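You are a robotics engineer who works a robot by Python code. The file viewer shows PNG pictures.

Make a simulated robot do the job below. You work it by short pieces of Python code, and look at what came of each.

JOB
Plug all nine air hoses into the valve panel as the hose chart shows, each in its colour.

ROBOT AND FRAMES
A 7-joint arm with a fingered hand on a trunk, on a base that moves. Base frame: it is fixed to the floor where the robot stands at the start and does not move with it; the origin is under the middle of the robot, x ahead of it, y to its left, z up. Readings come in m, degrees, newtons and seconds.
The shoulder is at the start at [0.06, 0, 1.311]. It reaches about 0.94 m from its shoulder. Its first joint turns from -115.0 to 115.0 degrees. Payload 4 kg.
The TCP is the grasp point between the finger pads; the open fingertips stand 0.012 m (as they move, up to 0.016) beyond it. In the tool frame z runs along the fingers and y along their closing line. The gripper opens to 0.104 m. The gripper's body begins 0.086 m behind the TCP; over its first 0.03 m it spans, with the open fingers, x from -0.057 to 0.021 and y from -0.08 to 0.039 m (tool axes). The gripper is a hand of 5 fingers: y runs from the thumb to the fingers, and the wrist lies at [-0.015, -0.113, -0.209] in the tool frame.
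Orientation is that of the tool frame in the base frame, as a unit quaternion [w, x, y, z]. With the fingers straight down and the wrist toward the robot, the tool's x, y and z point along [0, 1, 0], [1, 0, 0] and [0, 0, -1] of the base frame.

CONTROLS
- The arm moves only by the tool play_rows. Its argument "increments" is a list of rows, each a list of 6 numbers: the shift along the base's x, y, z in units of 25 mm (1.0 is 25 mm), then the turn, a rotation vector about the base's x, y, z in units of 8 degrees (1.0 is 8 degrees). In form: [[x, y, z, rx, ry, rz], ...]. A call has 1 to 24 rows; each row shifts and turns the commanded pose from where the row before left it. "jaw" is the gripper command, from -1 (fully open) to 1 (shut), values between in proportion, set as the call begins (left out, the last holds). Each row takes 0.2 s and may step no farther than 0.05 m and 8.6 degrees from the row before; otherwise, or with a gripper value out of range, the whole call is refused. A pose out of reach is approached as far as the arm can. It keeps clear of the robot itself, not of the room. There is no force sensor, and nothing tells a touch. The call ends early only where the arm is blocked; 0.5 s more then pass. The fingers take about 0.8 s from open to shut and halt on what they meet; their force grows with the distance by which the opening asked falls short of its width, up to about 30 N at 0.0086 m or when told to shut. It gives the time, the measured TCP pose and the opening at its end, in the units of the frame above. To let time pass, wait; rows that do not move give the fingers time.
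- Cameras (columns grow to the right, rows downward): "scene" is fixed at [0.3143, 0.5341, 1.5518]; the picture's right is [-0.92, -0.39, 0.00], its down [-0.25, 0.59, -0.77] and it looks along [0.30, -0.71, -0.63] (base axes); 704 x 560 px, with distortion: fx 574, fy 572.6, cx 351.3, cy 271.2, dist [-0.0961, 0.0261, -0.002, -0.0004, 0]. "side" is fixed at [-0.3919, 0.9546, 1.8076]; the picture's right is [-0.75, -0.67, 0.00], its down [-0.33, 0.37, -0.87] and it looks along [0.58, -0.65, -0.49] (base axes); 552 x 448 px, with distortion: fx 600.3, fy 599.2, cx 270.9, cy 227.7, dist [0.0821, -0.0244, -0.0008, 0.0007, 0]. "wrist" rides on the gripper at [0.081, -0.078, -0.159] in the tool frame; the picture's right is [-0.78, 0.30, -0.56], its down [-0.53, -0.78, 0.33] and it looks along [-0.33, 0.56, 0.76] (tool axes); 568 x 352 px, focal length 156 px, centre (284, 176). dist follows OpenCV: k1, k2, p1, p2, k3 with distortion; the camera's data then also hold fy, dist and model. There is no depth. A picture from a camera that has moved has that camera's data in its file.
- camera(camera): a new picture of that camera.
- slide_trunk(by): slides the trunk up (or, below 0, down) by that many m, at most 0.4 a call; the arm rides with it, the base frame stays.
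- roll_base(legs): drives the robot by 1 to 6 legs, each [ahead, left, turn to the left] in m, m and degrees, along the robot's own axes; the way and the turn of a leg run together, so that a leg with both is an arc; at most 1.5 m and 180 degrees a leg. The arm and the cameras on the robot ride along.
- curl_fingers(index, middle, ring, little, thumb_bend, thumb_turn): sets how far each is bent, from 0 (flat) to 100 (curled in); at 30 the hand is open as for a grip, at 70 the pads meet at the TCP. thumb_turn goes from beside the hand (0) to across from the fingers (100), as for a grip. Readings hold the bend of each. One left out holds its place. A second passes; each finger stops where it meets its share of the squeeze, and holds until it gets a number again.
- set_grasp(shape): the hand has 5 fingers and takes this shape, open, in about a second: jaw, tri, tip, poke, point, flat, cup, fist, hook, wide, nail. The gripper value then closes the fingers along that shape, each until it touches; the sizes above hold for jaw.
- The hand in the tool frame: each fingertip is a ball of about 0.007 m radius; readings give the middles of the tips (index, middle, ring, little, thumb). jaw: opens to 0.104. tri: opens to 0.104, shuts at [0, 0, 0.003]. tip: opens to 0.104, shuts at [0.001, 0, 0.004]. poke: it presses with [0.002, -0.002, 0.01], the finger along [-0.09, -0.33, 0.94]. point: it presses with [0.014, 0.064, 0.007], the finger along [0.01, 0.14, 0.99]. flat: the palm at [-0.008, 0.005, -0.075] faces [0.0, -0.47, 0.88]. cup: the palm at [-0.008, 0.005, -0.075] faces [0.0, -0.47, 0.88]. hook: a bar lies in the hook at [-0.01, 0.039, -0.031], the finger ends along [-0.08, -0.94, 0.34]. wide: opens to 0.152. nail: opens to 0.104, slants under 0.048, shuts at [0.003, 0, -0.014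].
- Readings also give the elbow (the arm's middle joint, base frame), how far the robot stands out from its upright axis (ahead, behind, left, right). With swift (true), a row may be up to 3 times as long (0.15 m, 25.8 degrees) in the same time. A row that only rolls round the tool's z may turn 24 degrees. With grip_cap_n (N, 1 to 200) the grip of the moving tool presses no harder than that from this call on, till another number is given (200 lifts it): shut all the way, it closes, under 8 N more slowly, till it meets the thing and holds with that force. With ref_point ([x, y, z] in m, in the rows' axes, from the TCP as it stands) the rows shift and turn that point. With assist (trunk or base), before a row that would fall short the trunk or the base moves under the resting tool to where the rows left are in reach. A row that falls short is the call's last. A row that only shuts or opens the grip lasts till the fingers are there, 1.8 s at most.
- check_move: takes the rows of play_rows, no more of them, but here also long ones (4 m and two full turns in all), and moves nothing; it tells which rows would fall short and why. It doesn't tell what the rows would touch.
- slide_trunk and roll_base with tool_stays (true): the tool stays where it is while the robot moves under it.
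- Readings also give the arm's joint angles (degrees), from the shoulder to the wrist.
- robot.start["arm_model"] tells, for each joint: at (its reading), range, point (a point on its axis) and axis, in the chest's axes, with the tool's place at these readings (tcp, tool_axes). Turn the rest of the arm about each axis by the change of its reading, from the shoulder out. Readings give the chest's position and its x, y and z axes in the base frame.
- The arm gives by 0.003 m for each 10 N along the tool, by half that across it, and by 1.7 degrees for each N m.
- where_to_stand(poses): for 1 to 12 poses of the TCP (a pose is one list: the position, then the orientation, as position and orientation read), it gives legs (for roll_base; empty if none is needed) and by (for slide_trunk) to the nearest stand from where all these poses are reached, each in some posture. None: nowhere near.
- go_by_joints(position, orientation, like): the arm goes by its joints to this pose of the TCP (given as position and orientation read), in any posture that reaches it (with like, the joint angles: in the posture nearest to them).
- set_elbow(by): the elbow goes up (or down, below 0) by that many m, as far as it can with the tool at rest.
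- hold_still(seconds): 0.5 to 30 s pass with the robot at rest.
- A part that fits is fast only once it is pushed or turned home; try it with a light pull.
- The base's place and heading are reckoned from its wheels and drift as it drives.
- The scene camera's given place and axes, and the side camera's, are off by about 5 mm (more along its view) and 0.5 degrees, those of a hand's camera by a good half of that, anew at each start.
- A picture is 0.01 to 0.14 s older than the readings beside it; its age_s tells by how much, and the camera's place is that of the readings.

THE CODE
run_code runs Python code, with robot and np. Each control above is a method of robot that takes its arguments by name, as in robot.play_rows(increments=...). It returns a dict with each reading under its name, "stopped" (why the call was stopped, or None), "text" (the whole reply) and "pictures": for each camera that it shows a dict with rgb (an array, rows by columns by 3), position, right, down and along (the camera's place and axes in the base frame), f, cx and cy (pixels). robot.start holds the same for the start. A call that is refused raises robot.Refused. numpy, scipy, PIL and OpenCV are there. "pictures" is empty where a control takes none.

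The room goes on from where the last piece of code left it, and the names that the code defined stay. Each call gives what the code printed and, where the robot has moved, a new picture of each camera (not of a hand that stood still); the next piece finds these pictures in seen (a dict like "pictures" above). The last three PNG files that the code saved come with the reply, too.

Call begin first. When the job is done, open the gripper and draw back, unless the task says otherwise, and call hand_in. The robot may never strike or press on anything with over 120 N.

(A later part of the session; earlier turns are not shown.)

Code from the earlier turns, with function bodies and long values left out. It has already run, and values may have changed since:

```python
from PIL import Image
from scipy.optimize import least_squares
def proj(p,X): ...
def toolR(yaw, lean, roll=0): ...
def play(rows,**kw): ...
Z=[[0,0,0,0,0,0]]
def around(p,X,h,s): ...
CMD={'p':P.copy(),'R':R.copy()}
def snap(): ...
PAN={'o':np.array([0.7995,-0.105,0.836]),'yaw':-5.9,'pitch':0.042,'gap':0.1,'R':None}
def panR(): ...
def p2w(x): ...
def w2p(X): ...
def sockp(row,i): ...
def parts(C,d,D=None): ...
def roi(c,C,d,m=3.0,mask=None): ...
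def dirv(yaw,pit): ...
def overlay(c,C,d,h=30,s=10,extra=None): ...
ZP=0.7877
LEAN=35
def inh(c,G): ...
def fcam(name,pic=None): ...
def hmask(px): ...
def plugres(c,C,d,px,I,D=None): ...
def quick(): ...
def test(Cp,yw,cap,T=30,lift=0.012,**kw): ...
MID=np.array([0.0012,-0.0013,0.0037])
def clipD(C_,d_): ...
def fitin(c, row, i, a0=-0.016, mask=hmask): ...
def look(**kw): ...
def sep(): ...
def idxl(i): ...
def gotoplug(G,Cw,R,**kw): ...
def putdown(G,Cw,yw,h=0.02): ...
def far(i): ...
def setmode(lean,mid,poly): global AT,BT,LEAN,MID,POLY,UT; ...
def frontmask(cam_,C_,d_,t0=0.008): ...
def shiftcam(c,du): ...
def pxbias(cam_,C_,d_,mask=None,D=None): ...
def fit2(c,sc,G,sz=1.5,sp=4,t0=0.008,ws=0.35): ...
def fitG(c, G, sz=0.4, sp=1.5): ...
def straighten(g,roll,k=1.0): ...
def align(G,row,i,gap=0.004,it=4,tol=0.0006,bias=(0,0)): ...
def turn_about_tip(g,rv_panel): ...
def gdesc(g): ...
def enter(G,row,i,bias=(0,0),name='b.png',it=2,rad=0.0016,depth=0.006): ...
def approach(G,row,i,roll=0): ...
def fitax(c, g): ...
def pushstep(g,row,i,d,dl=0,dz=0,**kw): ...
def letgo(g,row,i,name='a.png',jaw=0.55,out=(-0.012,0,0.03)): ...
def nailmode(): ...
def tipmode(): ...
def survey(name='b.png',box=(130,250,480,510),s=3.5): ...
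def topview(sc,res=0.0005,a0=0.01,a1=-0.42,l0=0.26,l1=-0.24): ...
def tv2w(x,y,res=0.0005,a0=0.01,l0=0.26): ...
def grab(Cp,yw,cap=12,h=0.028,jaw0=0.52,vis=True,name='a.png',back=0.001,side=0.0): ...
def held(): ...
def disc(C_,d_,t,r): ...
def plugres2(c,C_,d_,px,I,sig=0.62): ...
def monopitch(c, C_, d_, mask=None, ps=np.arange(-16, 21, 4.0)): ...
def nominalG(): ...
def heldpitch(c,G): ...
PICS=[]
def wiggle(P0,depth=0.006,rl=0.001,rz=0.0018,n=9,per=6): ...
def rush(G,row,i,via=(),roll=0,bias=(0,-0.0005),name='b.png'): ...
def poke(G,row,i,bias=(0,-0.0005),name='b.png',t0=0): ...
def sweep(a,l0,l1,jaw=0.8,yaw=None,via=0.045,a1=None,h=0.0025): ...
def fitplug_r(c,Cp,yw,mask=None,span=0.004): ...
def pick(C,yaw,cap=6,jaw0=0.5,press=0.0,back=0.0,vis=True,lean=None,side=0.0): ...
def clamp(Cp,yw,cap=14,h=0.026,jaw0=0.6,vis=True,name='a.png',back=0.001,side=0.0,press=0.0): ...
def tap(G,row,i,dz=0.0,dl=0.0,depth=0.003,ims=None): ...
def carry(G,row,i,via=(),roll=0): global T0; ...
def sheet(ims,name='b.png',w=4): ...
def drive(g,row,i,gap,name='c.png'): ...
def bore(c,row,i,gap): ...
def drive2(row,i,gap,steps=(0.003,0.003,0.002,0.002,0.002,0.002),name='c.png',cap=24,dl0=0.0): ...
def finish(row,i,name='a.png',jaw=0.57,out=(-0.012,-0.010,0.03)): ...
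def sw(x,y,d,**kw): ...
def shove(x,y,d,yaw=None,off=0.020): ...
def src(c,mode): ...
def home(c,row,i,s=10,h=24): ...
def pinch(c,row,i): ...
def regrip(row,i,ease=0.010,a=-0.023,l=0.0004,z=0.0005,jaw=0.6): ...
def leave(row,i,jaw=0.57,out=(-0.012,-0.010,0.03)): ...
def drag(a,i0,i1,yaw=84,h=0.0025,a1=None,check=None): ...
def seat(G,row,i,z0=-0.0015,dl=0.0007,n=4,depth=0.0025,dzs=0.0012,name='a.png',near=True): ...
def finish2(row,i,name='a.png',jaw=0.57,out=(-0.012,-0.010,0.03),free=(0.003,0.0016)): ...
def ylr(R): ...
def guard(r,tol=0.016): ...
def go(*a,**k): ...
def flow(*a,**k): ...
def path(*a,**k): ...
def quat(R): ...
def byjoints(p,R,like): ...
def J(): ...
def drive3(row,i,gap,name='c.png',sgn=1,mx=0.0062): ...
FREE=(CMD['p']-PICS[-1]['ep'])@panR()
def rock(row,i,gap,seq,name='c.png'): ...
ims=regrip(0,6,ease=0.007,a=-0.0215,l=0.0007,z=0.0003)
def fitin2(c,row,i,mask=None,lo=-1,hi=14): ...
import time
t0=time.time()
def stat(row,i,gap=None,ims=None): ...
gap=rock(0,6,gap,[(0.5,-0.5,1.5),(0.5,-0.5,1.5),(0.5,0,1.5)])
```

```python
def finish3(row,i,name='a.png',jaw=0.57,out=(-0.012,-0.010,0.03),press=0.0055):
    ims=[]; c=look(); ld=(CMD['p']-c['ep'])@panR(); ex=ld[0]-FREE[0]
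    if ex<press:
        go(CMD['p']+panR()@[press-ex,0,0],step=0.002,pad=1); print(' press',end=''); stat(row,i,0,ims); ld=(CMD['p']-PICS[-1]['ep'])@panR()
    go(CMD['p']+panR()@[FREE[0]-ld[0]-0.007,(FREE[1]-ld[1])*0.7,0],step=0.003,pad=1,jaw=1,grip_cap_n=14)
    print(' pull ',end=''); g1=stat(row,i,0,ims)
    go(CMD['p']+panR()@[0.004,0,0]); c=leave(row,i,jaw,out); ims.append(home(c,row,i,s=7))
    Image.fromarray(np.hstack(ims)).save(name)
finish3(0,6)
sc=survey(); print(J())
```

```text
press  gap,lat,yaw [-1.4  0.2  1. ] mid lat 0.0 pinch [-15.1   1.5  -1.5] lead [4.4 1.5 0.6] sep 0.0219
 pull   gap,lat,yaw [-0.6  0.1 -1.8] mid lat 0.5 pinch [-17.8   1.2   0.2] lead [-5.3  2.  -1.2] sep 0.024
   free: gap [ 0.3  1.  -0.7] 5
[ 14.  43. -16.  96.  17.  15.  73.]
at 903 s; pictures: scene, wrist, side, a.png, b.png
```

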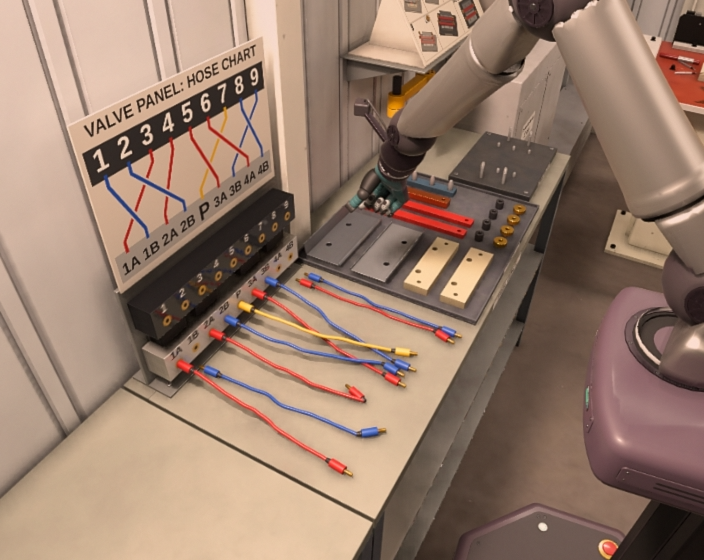

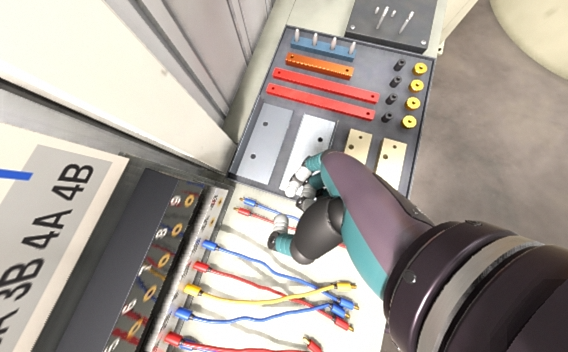

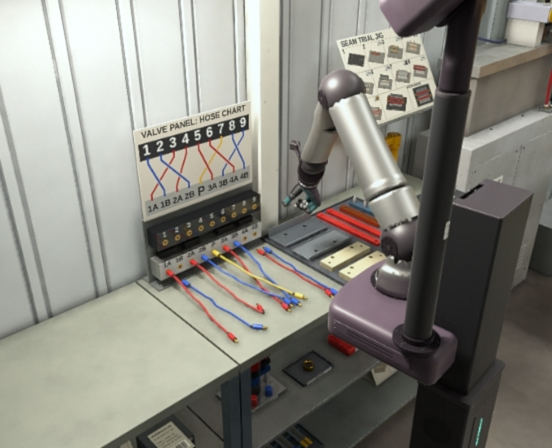

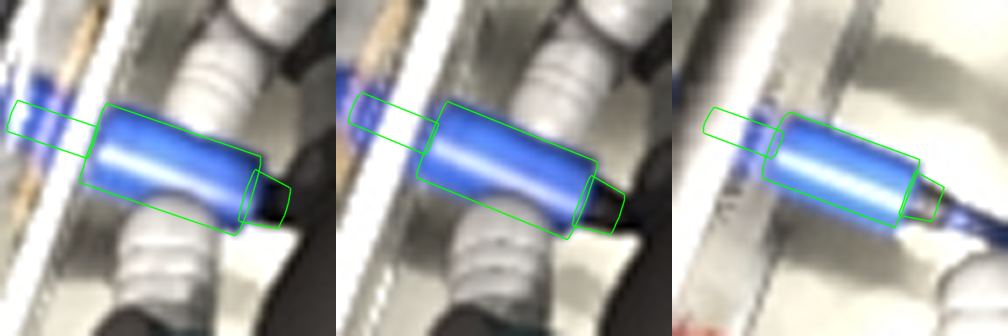

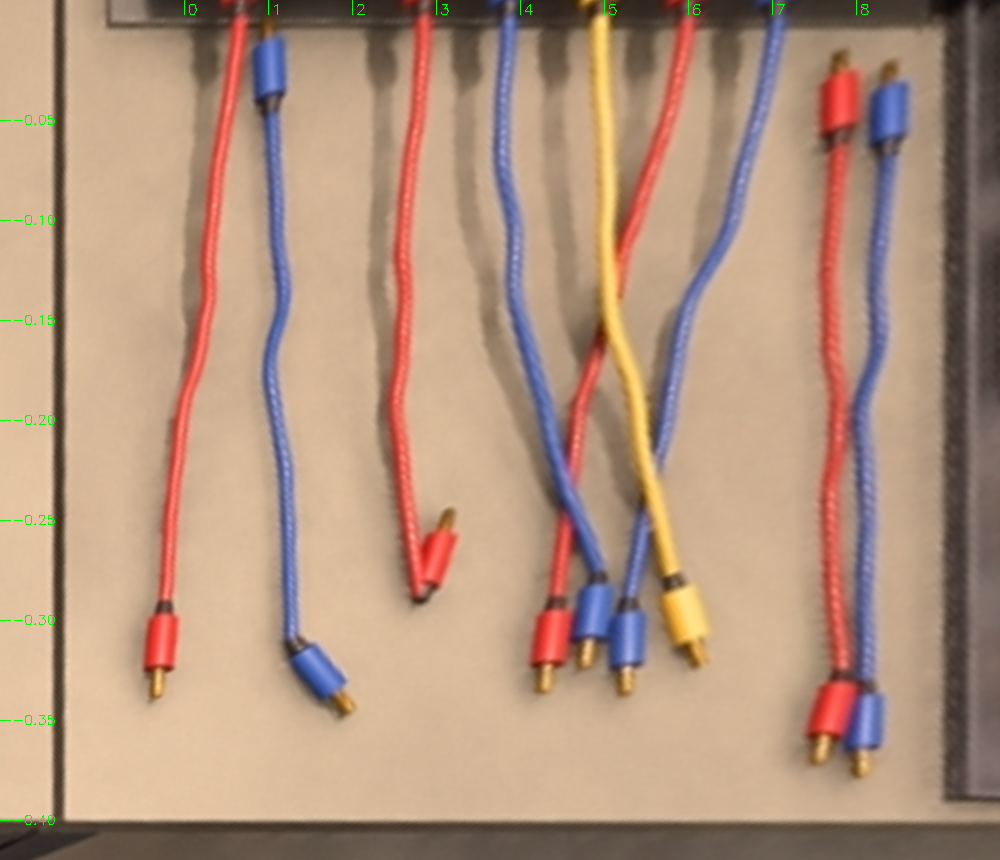

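```python
def drag(a,i0,i1,yaw=84,h=0.0025,a1=None,check=None,lean=None,i2=None,up=0.08):
    R=toolR(yaw,LEAN if lean is None else lean); a1=a if a1 is None else a1; s=np.sign(np.sin(np.radians(yaw-PAN['yaw'])))*(1 if lean is None else 0.4)
    T=lambda l,h,a=a:p2w([a,l,-0.0483+h])-R@MID
    l0,l1=idxl(i0),idxl(i1)
    go(T(l0-s*0.03,up),R,jaw=0.98,grip_cap_n=5); go(T(l0-s*0.004,0.018),R,step=0.015,pad=1)
    c=look(); e=T(l0-s*0.004,0.018)-c['ep']; assert np.linalg.norm(e)<0.008
    if check: Image.fromarray(overlay(c,p2w([a,l0,-0.0483]),dirv(PAN['yaw'],0),h=50,s=6)).save(check)
    go(T(l0,h)+e,R,step=0.005)
    go(T(l1,h,a1)+e,R,step=0.008,pad=1)
    if i2 is not None: l0,l1=l1,idxl(i2); go(T(l1,h,a1)+e,R,step=0.008,pad=1)
    go(T(l1-np.sign(l1-l0)*0.003,h,a1)+e,R)
    go(T(l1-np.sign(l1-l0)*0.003,0.03,a1)+e,R,step=0.01)
    go(T(l1-s*0.01,up,a1)+e,R,step=0.02)
tipmode()
go(p2w([-0.13,-0.15,0.10]),toolR(84,22)); print(J())
drag(-0.085,8.0,8.28,lean=20,i2=7.58,check='a.png'); print(J())
sc=survey()
```

```text
[ 69.  67.  55.  87. -29.  21.  -9.]
[ 61.  77.  51.  75. -31.  20. -12.]
at 926 s; pictures: scene, wrist, side, a.png, b.png
```

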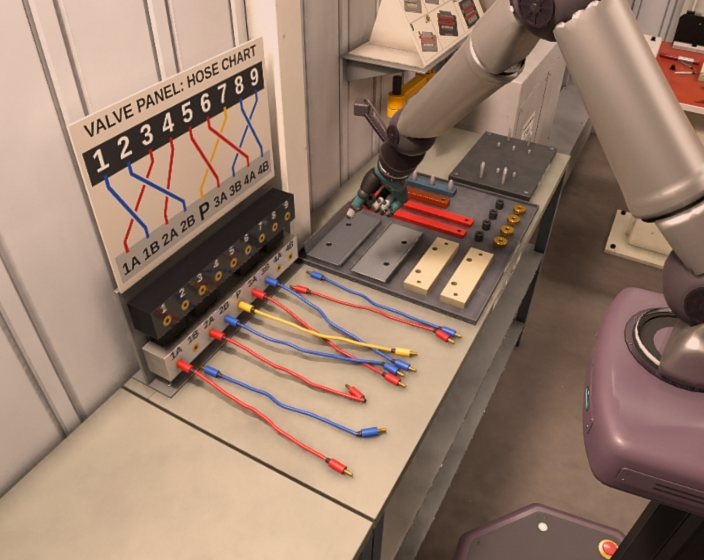

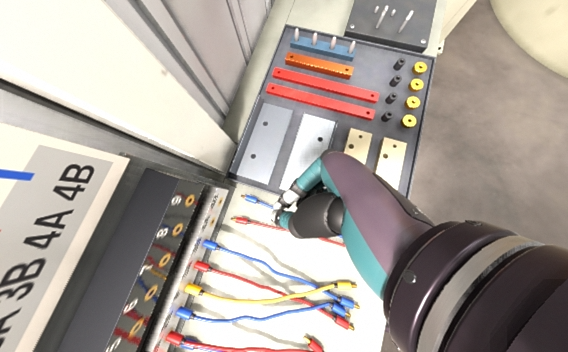

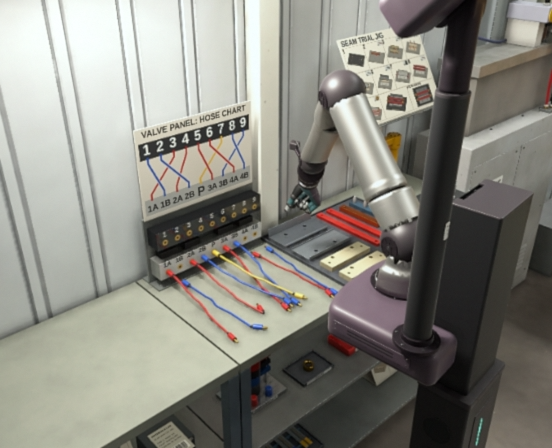

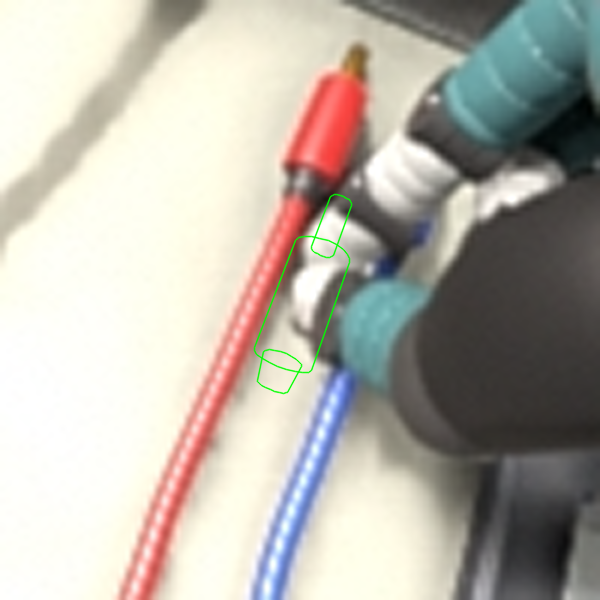

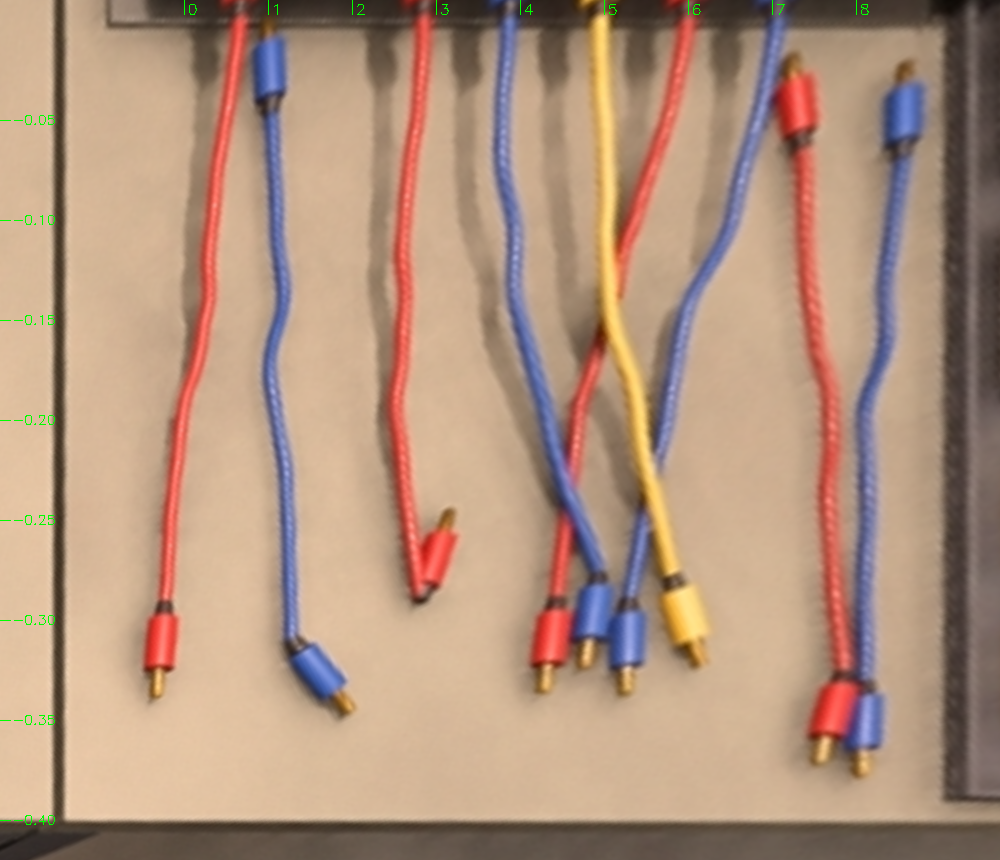

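```python
def clamp(Cp,yw,cap=13,h=0.026,jaw0=0.56,vis=True,name='c.png',back=0.001,side=0.0,press=0.0,lo=0.006,tol=0.008):
    R=toolR(yw,LEAN); d=dirv(yw,0); l=np.cross([0,0,1],d)
    go(Cp-d*0.002+l*lo+[0,0,h]-R@MID,R,jaw=jaw0,pad=1)
    c=look() if vis else quick(); b=fitplug_r(c,Cp,yw,mask=hmask); print(' refit',np.round((b[0]-Cp)*1000,1),round(b[1]-yw,1),round(b[2],2))
    im=overlay(c,b[0],dirv(b[1],0),h=22,s=8)
    if np.linalg.norm(b[0]-Cp)>tol or abs(b[1]-yw)>9:
        Image.fromarray(im).save(name); raise RuntimeError('plug not where expected')
    G,c0,c1=pick(b[0],b[1],cap=cap,press=press,jaw0=jaw0,vis=vis,back=back,side=side)
    G0=G; G,x=fitG(c1,G); ok=abs(x[3])<8 and sep()>0.0195 and abs(c1['tips'][0][0]-c1['tips'][4][0])<0.0045
    Image.fromarray(np.hstack([im,overlay(c0,*inh(c0,G0),h=22,s=8),overlay(c1,*inh(c1,G),h=22,s=8)])).save(name)
    print(' gripped' if ok else ' BAD GRIP','sep',round(sep(),4),'fit',np.round(x,1)); PICS.append(c1)
    if not ok:
        play(Z*2,jaw=jaw0); go(CMD['p']+[0,0,0.025],step=0.01); raise RuntimeError('bad grip')
    return G
def tvp(x,y):
    C=tv2w(x,y)+np.array([-0.003,0.0018,0]); C[2]=ZP; return C
nailmode()
go(p2w([-0.07,-0.15,0.05]),toolR(-2,26)); print(J())
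G=clamp(tvp(797,102),-2,lo=0.001)
carry(G,0,7,roll=24); print(J())
g,gap=seat(G,0,7)
```

```text
[-21.  72. -48.  85.  15.  14.  96.]
 refit [-0.1 -0.7  0. ] 3.3 1.15
 low refit [-0.3  0.   0. ] -0.5 1.09
 pick err [-0.5 -0.5 -1.4]
 at bench: mid-plug mm [0.1 0.2 1.5] cmd-est [-1.  -1.9 -3.6]
 closed [ 0.0034  0.0101 -0.0141] [ 0.003  -0.0137 -0.0159] plug-MID (f,l,u) [-0.3  0.1  0. ]
 gripped sep 0.0238 fit [ 1.2  0.5  0.  -0.7  0. ]
[  1.  72. -24.  69.  21.  21.  87.]
before tip(a,l,z)mm [-5.   2.7 -0.9] yaw,pitch [0.7 0.3] cmd-est [-0.2 -1.4 -0.4] gw 0.008 n 2
   in-hand [0.5 0.  0.  2.1 0. ]
near   tip(a,l,z)mm [-4.1  0.7 -1. ] yaw,pitch [0.9 0.4] cmd-est [ 0.3 -1.2 -0.9] gw 0.008 n 2
   gap 10.7 tip [ 2.8  0.6 -1.3] slip [-0.4  0.   0.3] lead [-0.3 -1.  -0.9] sep 0.0234 t 5.1
at 943 s; pictures: scene, wrist, side, c.png, a.png
```

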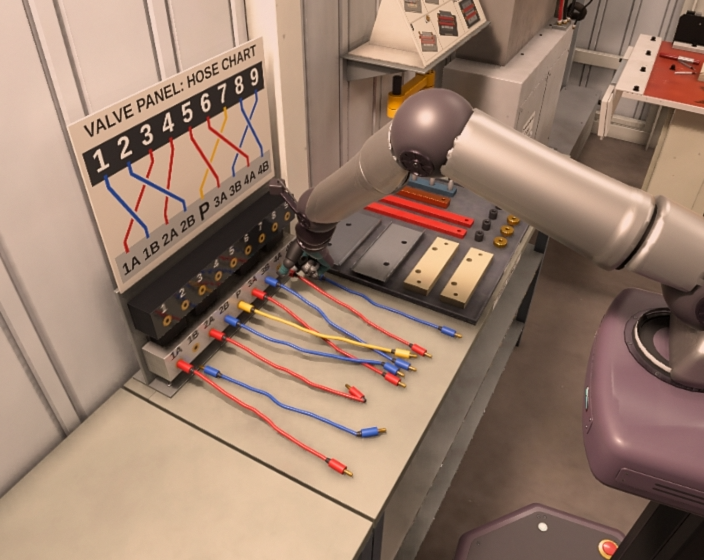

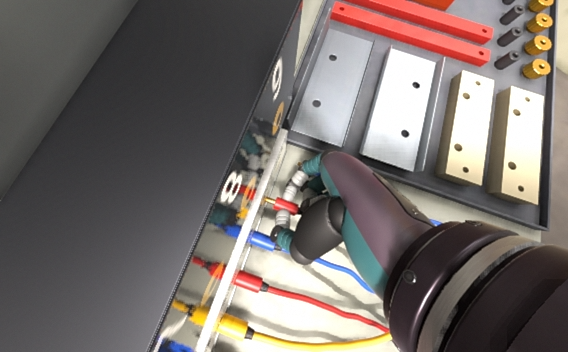

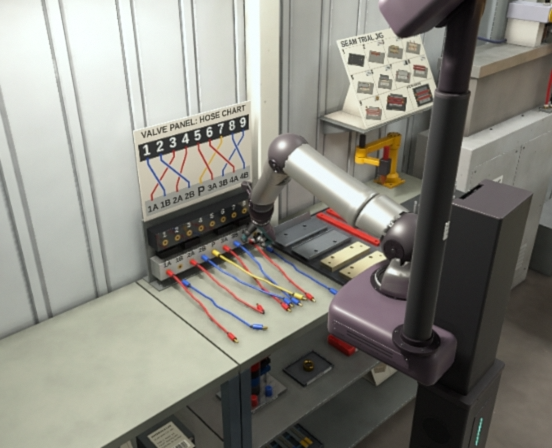

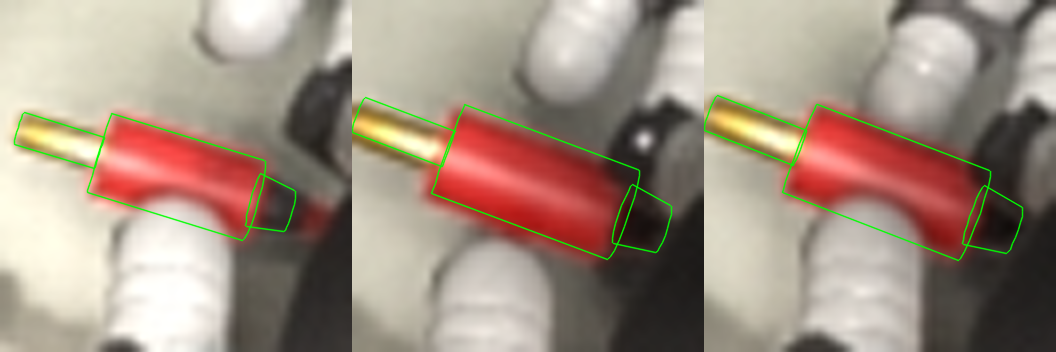

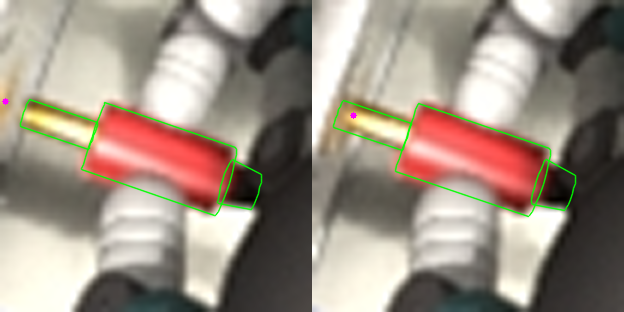

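```python
def circle(adv,r,dl=0,dz=0,n=6,**kw):
    P0=CMD['p'].copy(); pts=[]
    for k in range(1,n+2):
        f=min(k/3,1); an=2*np.pi*(k-1)/n; rr=r if k<=n else 0
        pts.append(P0+panR()@[adv*f,dl*f+rr*np.cos(an),dz*f+rr*np.sin(an)])
    path(pts,**kw)
def drive4(row,i,gap,name='c.png',mx=0.0075,cap=24,N=7):
    ims=[]
    if gap>8.5:
        go(CMD['p']+panR()@[(gap-7)/1000,0,0.0004],step=0.002,pad=1); gap=stat(row,i,gap,ims)
    p0=pinch(PICS[-1],row,i)[0]; g0=gap; r=0.0012
    for k in range(N):
        c=PICS[-1]; ld=(CMD['p']-c['ep'])@panR()-FREE; adv=float(np.clip(mx-ld[0],0,0.0035))
        if adv<0.002: r=min(r+0.0006,0.003)
        circle(adv,r,dl=0.15*adv,jaw=1,grip_cap_n=cap); gap=stat(row,i,gap,ims); pa=pinch(PICS[-1],row,i)[0]
        if (gap<0.7 and (pa-p0)*1000>g0-2) or pa>-0.0105 or sep()<0.017: break
    Image.fromarray(np.hstack(ims[-4:])).save(name); return gap
FREE=(CMD['p']-PICS[-1]['ep'])@panR()
gap=drive4(0,7,gap)
```

```text
gap,lat,yaw [8.3 0.1 0.9] mid lat -0.2 pinch [-21.5  -0.3  -0.4] lead [ 0.3 -0.9 -1.8] sep 0.0228
  gap,lat,yaw [ 6.8 -0.5  0.8] mid lat -0.8 pinch [-19.9  -1.2  -1.2] lead [ 2.2  0.5 -1. ] sep 0.0216
  gap,lat,yaw [6.2 0.1 0.7] mid lat -0.1 pinch [-18.4  -0.4  -1.1] lead [ 4.2  0.2 -1.1] sep 0.0216
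  gap,lat,yaw [ 3.7 -0.   0.9] mid lat -0.3 pinch [-15.6  -0.6  -0.2] lead [ 4.4  0.8 -2. ] sep 0.0216
  gap,lat,yaw [-0.8  0.1  1.5] mid lat -0.2 pinch [-11.9  -0.5  -0.6] lead [ 3.5  1.2 -1.7] sep 0.0216
at 952 s; pictures: scene, wrist, side, c.png
```

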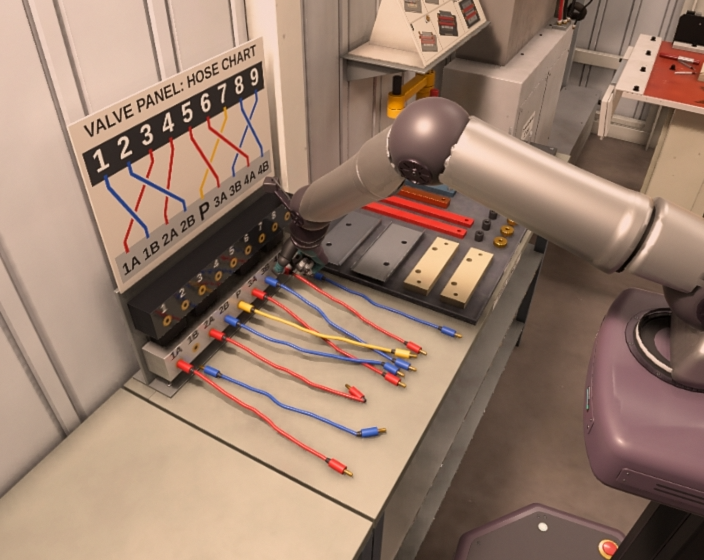

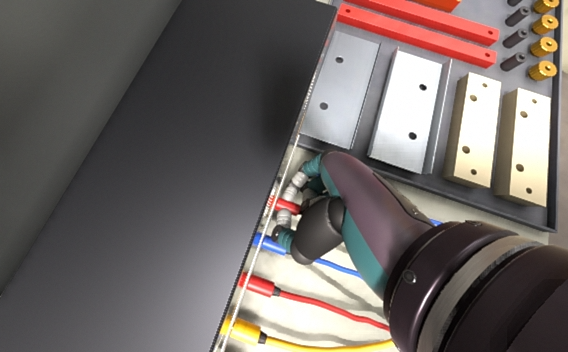

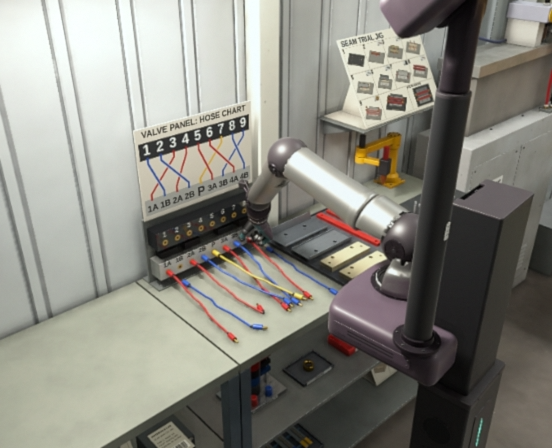

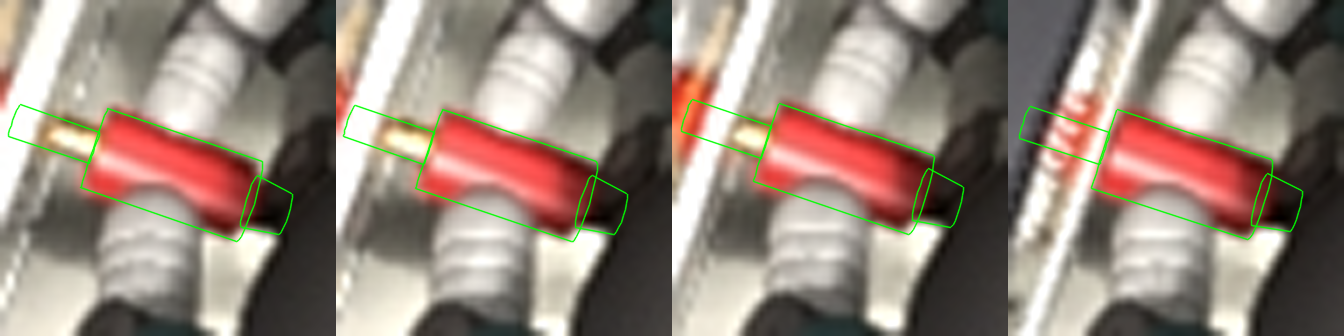

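```python
finish3(0,7)
sc=survey(); print(J())
```

```text
press  gap,lat,yaw [-0.7 -0.3  2.1] mid lat -0.7 pinch [-11.6  -1.   -0.6] lead [ 4.8  1.7 -1.7] sep 0.0216
 pull   gap,lat,yaw [-0.2  0.9  2.9] mid lat 0.2 pinch [-17.3  -0.   -0.5] lead [-1.5 -1.2 -1.8] sep 0.0235
   free: gap [ 0.4  0.9 -1.2] 2
[ 14.  43. -18.  95.  20.  16.  71.]
at 961 s; pictures: scene, wrist, side, a.png, b.png
```

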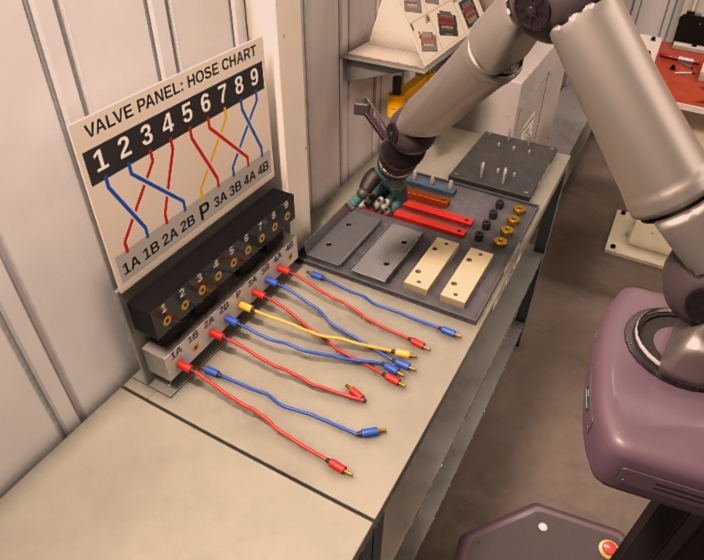

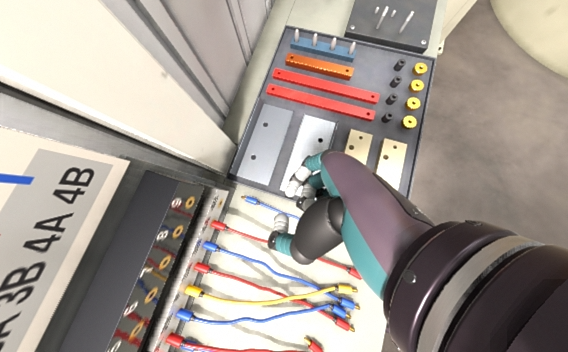

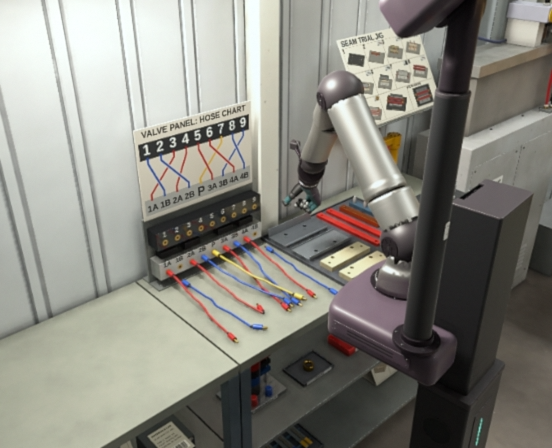

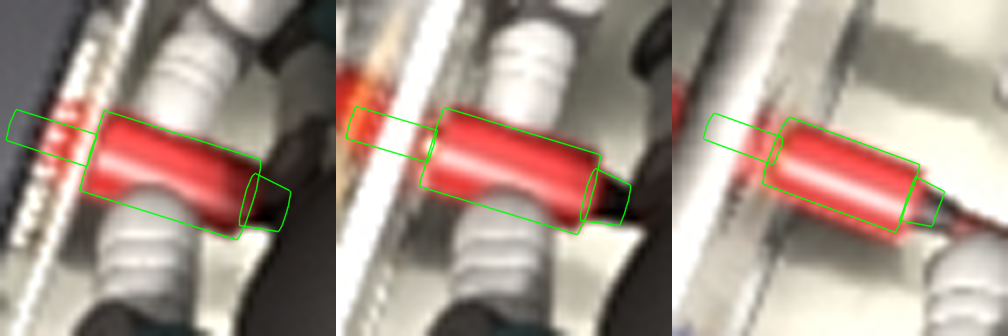

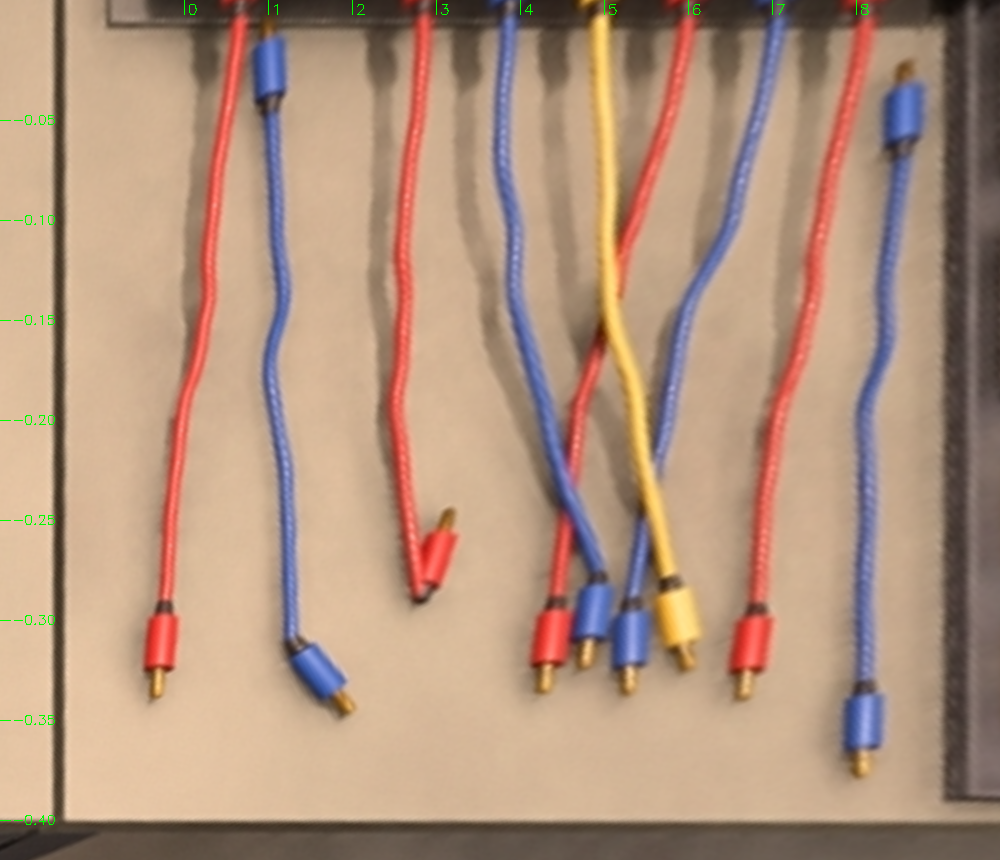

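```python
tipmode()
go(p2w([-0.13,-0.17,0.10]),toolR(84,10)); print(J())
drag(-0.11,8.72,8.14,lean=3,check='a.png'); print(J())
sc=survey()
```

```text
[ 61.  57.  43.  90. -29.  14.  -6.]
[ 49.  62.  29.  85. -30.   6.  -5.]
at 982 s; pictures: scene, wrist, side, a.png, b.png
```

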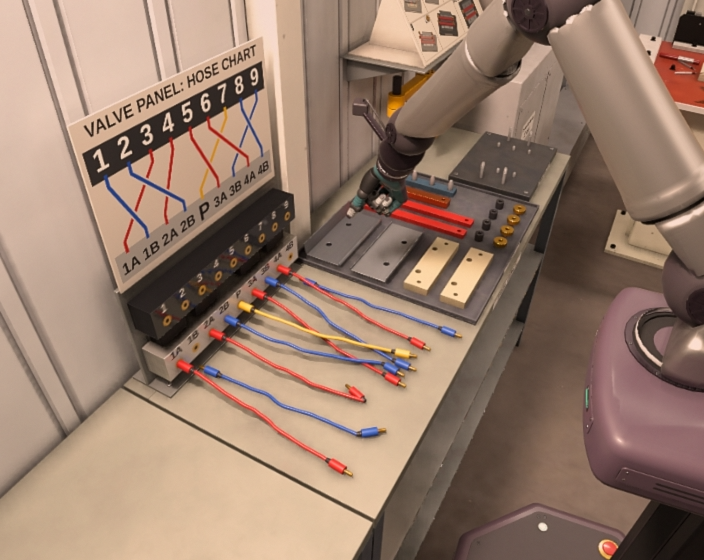

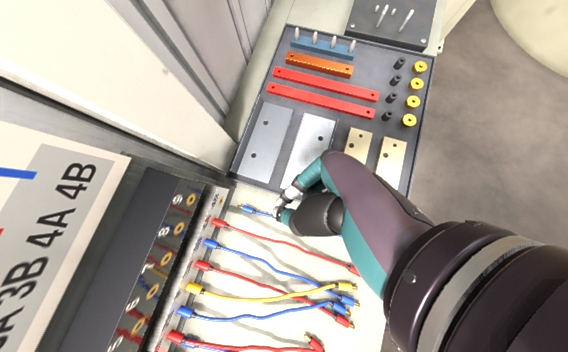

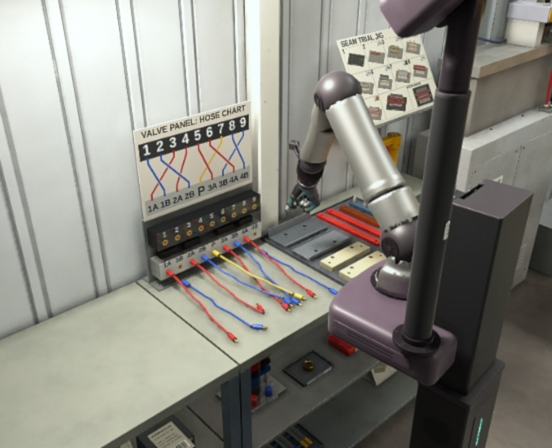

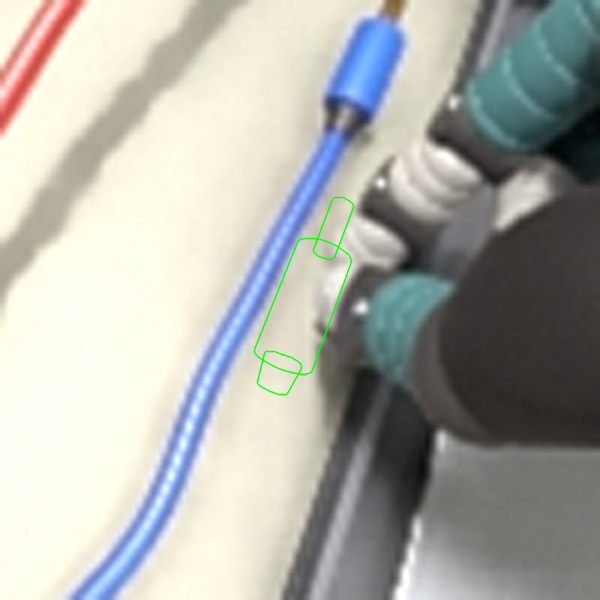

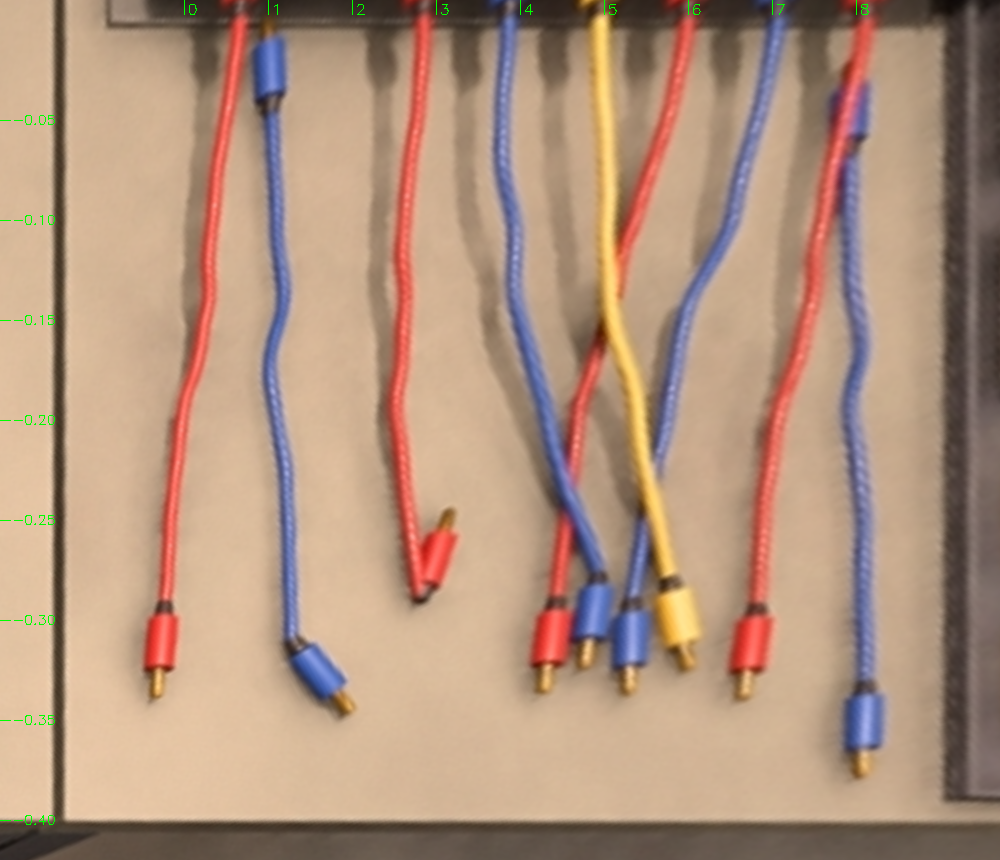

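```python
nailmode()
Cp=tvp(850,112); R=toolR(-5,26); l=panR()[:,1]
go(Cp-l*0.018+[0,0,0.08]-R@MID,R,jaw=0.58)
go(Cp-l*0.018+[0,0,0.026]-R@MID,R,step=0.012,pad=1); print(J())
c=look(); b=fitplug_r(c,Cp,-5,mask=hmask); print(np.round(w2p(b[0])*1000,1),b[1:])
sc=fcam('scene')
Image.fromarray(np.hstack([overlay(c,b[0],dirv(b[1],0),h=70,s=4),around(sc,b[0]+[0,0,0.03],40,7)])).save('a.png')
```

```text
[-15.  87. -50.  70.  24.  16.  97.]
[ -47.6 -163.5  -48.3] (np.float64(-8.207208804328438), np.float64(1.427416305684666))
at 988 s; pictures: scene, wrist, side, a.png
```

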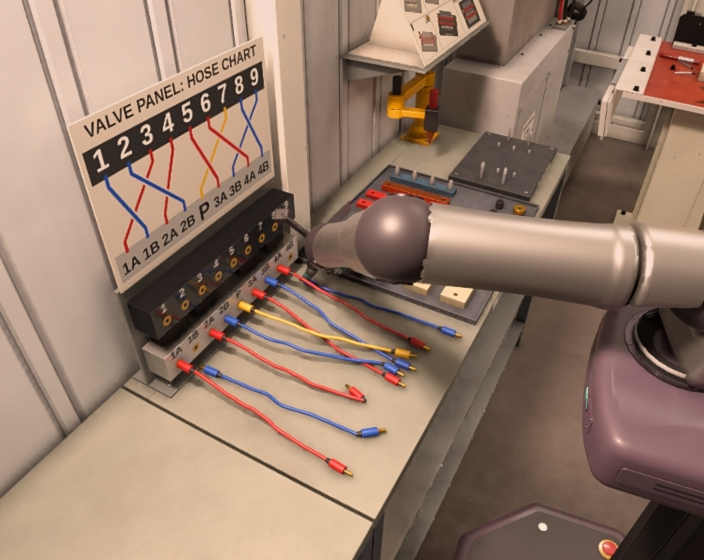

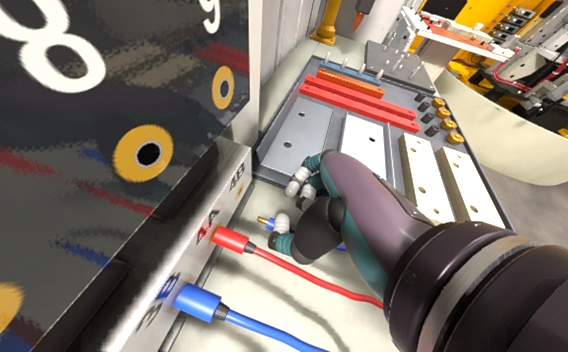

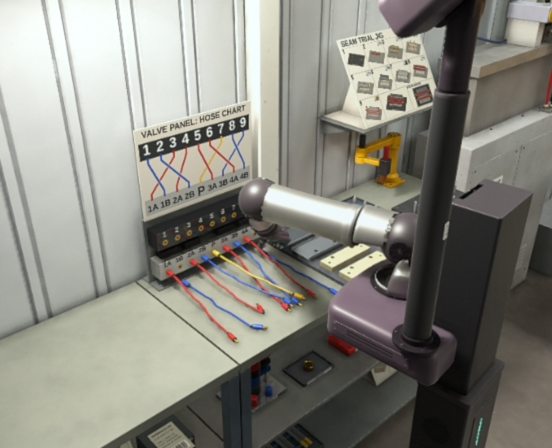

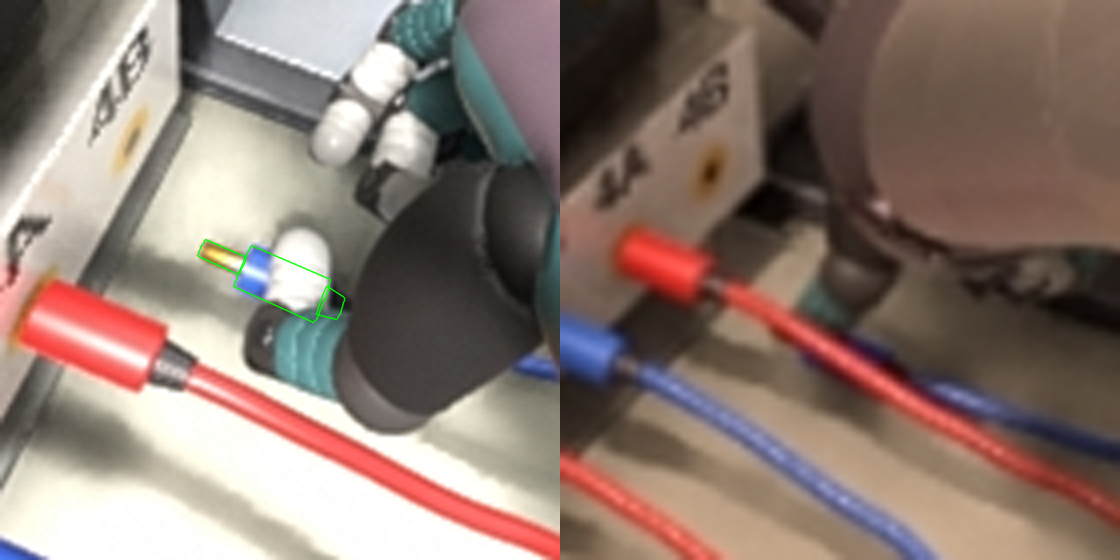

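```python
G=clamp(b[0],-7,lo=0.0,h=0.022,jaw0=0.58)
carry(G,0,8,via=[(-0.052,idxl(8.3),-0.012),(-0.048,idxl(8.3),0.004)],roll=24); print(J())
g,gap=seat(G,0,8)
```

```text
refit [-0.1 -0.7  0. ] 0.1 0.99
 low refit [-0.4  0.5  0. ] -1.0 0.85
 pick err [-1.6 -1.1  1. ]
 at bench: mid-plug mm [-0.6 -0.4  1.5] cmd-est [-1.  -2.2 -2.2]
 closed [ 0.0072  0.0094 -0.0127] [ 0.0032 -0.0142 -0.0152] plug-MID (f,l,u) [ 0.8  0.7 -1.5]
 BAD GRIP sep 0.0236 fit [ 1.9 -0.8  0.  14.8  0. ]
Traceback (most recent call last):
  File "code126", line 1, in <module>
    G=clamp(b[0],-7,lo=0.0,h=0.022,jaw0=0.58)
  File "code121", line 13, in clamp
    play(Z*2,jaw=jaw0); go(CMD['p']+[0,0,0.025],step=0.01); raise RuntimeError('bad grip')
                                                            ^^^^^^^^^^^^^^^^^^^^^^^^^^^^^^
RuntimeError: bad grip
at 997 s; pictures: scene, wrist, side, c.png
```

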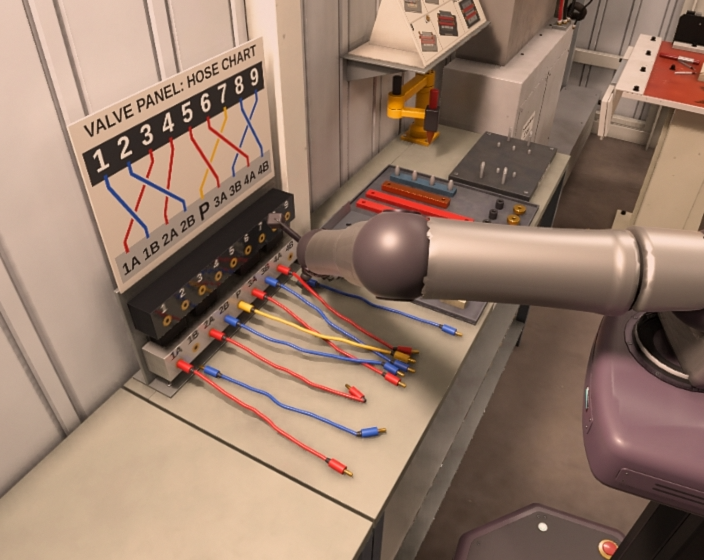

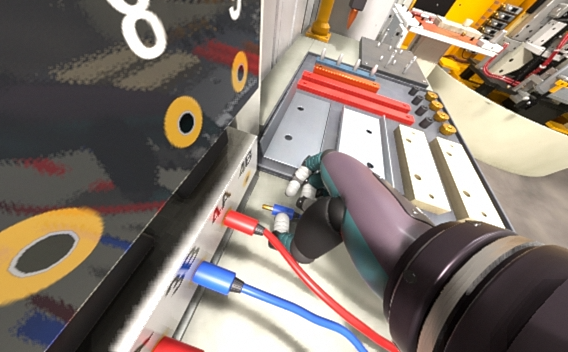

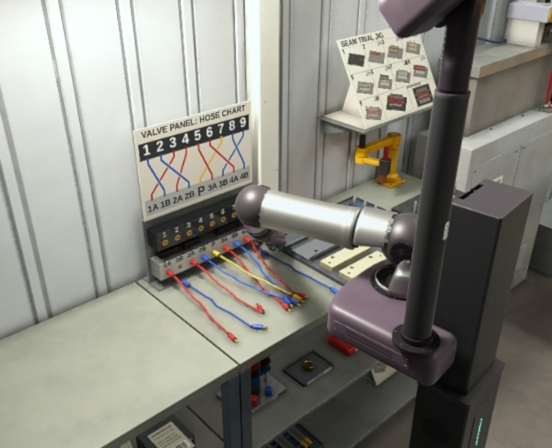

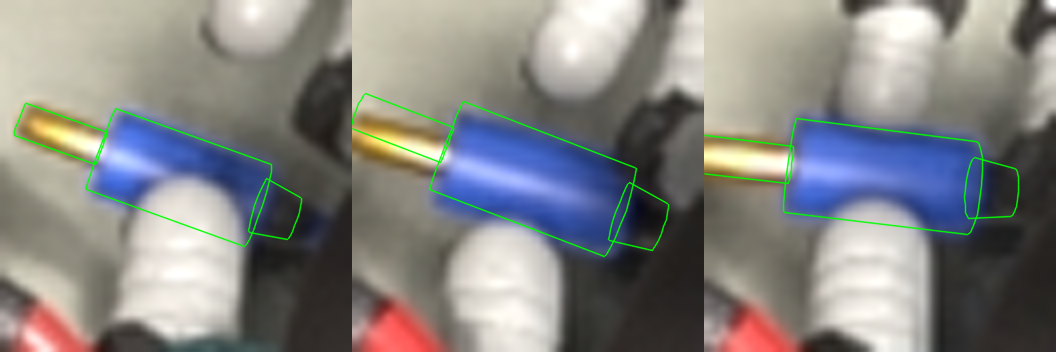

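```python
c=look(); b=fitplug_r(c,b[0],-3,mask=hmask); print(np.round(w2p(b[0])*1000,1),b[1:], 'cam',np.round(w2p(c['position'])*1000))
c1=PICS[-1]
print(c1['tips'])
Image.fromarray(np.hstack([overlay(c,b[0],dirv(b[1],0),h=70,s=5),around(c1,b[0],70,5)])).save('a.png')
print(np.round([w2p(c1['ep']+c1['eR']@t_)*1000 for t_ in c1['tips']],1))
```

```text
[ -46.9 -166.8  -48.3] (np.float64(-1.4923996045944743), np.float64(0.927113707018644)) cam [-39. -92. 140.]
[[ 0.0072  0.0094 -0.0127]
 [-0.0085 -0.003  -0.0553]
 [-0.0251 -0.0066 -0.0636]
 [-0.036  -0.007  -0.0677]
 [ 0.0032 -0.0142 -0.0152]]
[[ -43.6 -175.2  -46.4]
 [ -76.2 -162.3  -15. ]
 [ -94.7 -158.4  -14.7]
 [-106.3 -157.9  -15.8]
 [ -48.  -151.5  -45.9]]
at 997 s; pictures: a.png
```

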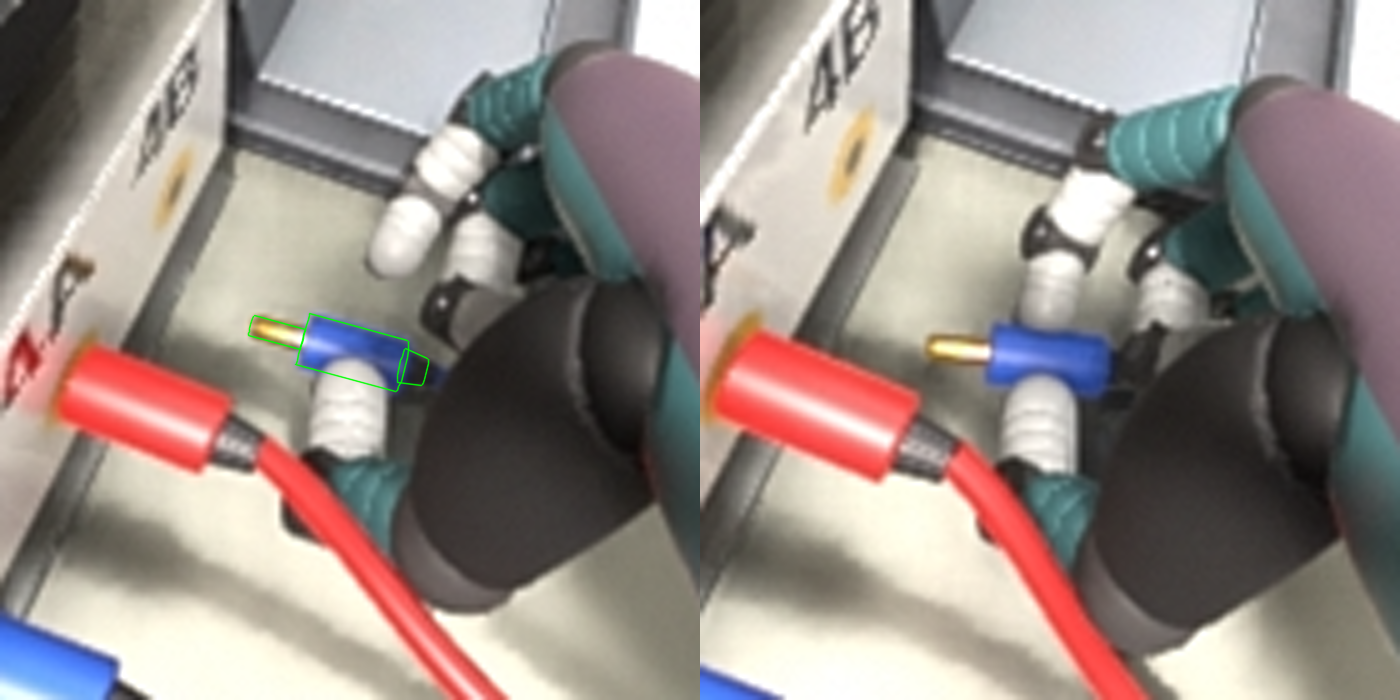

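```python
C=b[0]; R=toolR(-3,26); l=panR()[:,1]
go(C+l*0.002+[0,0,0.014]-R@MID,R,step=0.008,pad=1)
c=look(); e=C+l*0.002+[0,0,0.014]-R@MID-c['ep']; print(e)
go(C+l*0.002+[0,0,0.004]-R@MID+e,R,step=0.004)
go(C+l*0.0115+[0,0,0.004]-R@MID+e,R,step=0.004,pad=1)
go(C+l*0.008+[0,0,0.004]-R@MID+e,R,step=0.004)
go(C+l*0.008+[0,0,0.016]-R@MID+e,R,step=0.006,pad=1)
c=look(); b=fitplug_r(c,C+l*0.007,-1,mask=hmask); print(np.round(w2p(b[0])*1000,1),b[1:])
Image.fromarray(overlay(c,b[0],dirv(b[1],0),h=70,s=5)).save('a.png')
```

```text
[-0.0015 -0.0016 -0.0019]
[ -47.5 -161.1  -48.3] (np.float64(0.1325274605924478), np.float64(1.1341096918558105))
at 1003 s; pictures: scene, wrist, side, a.png
```

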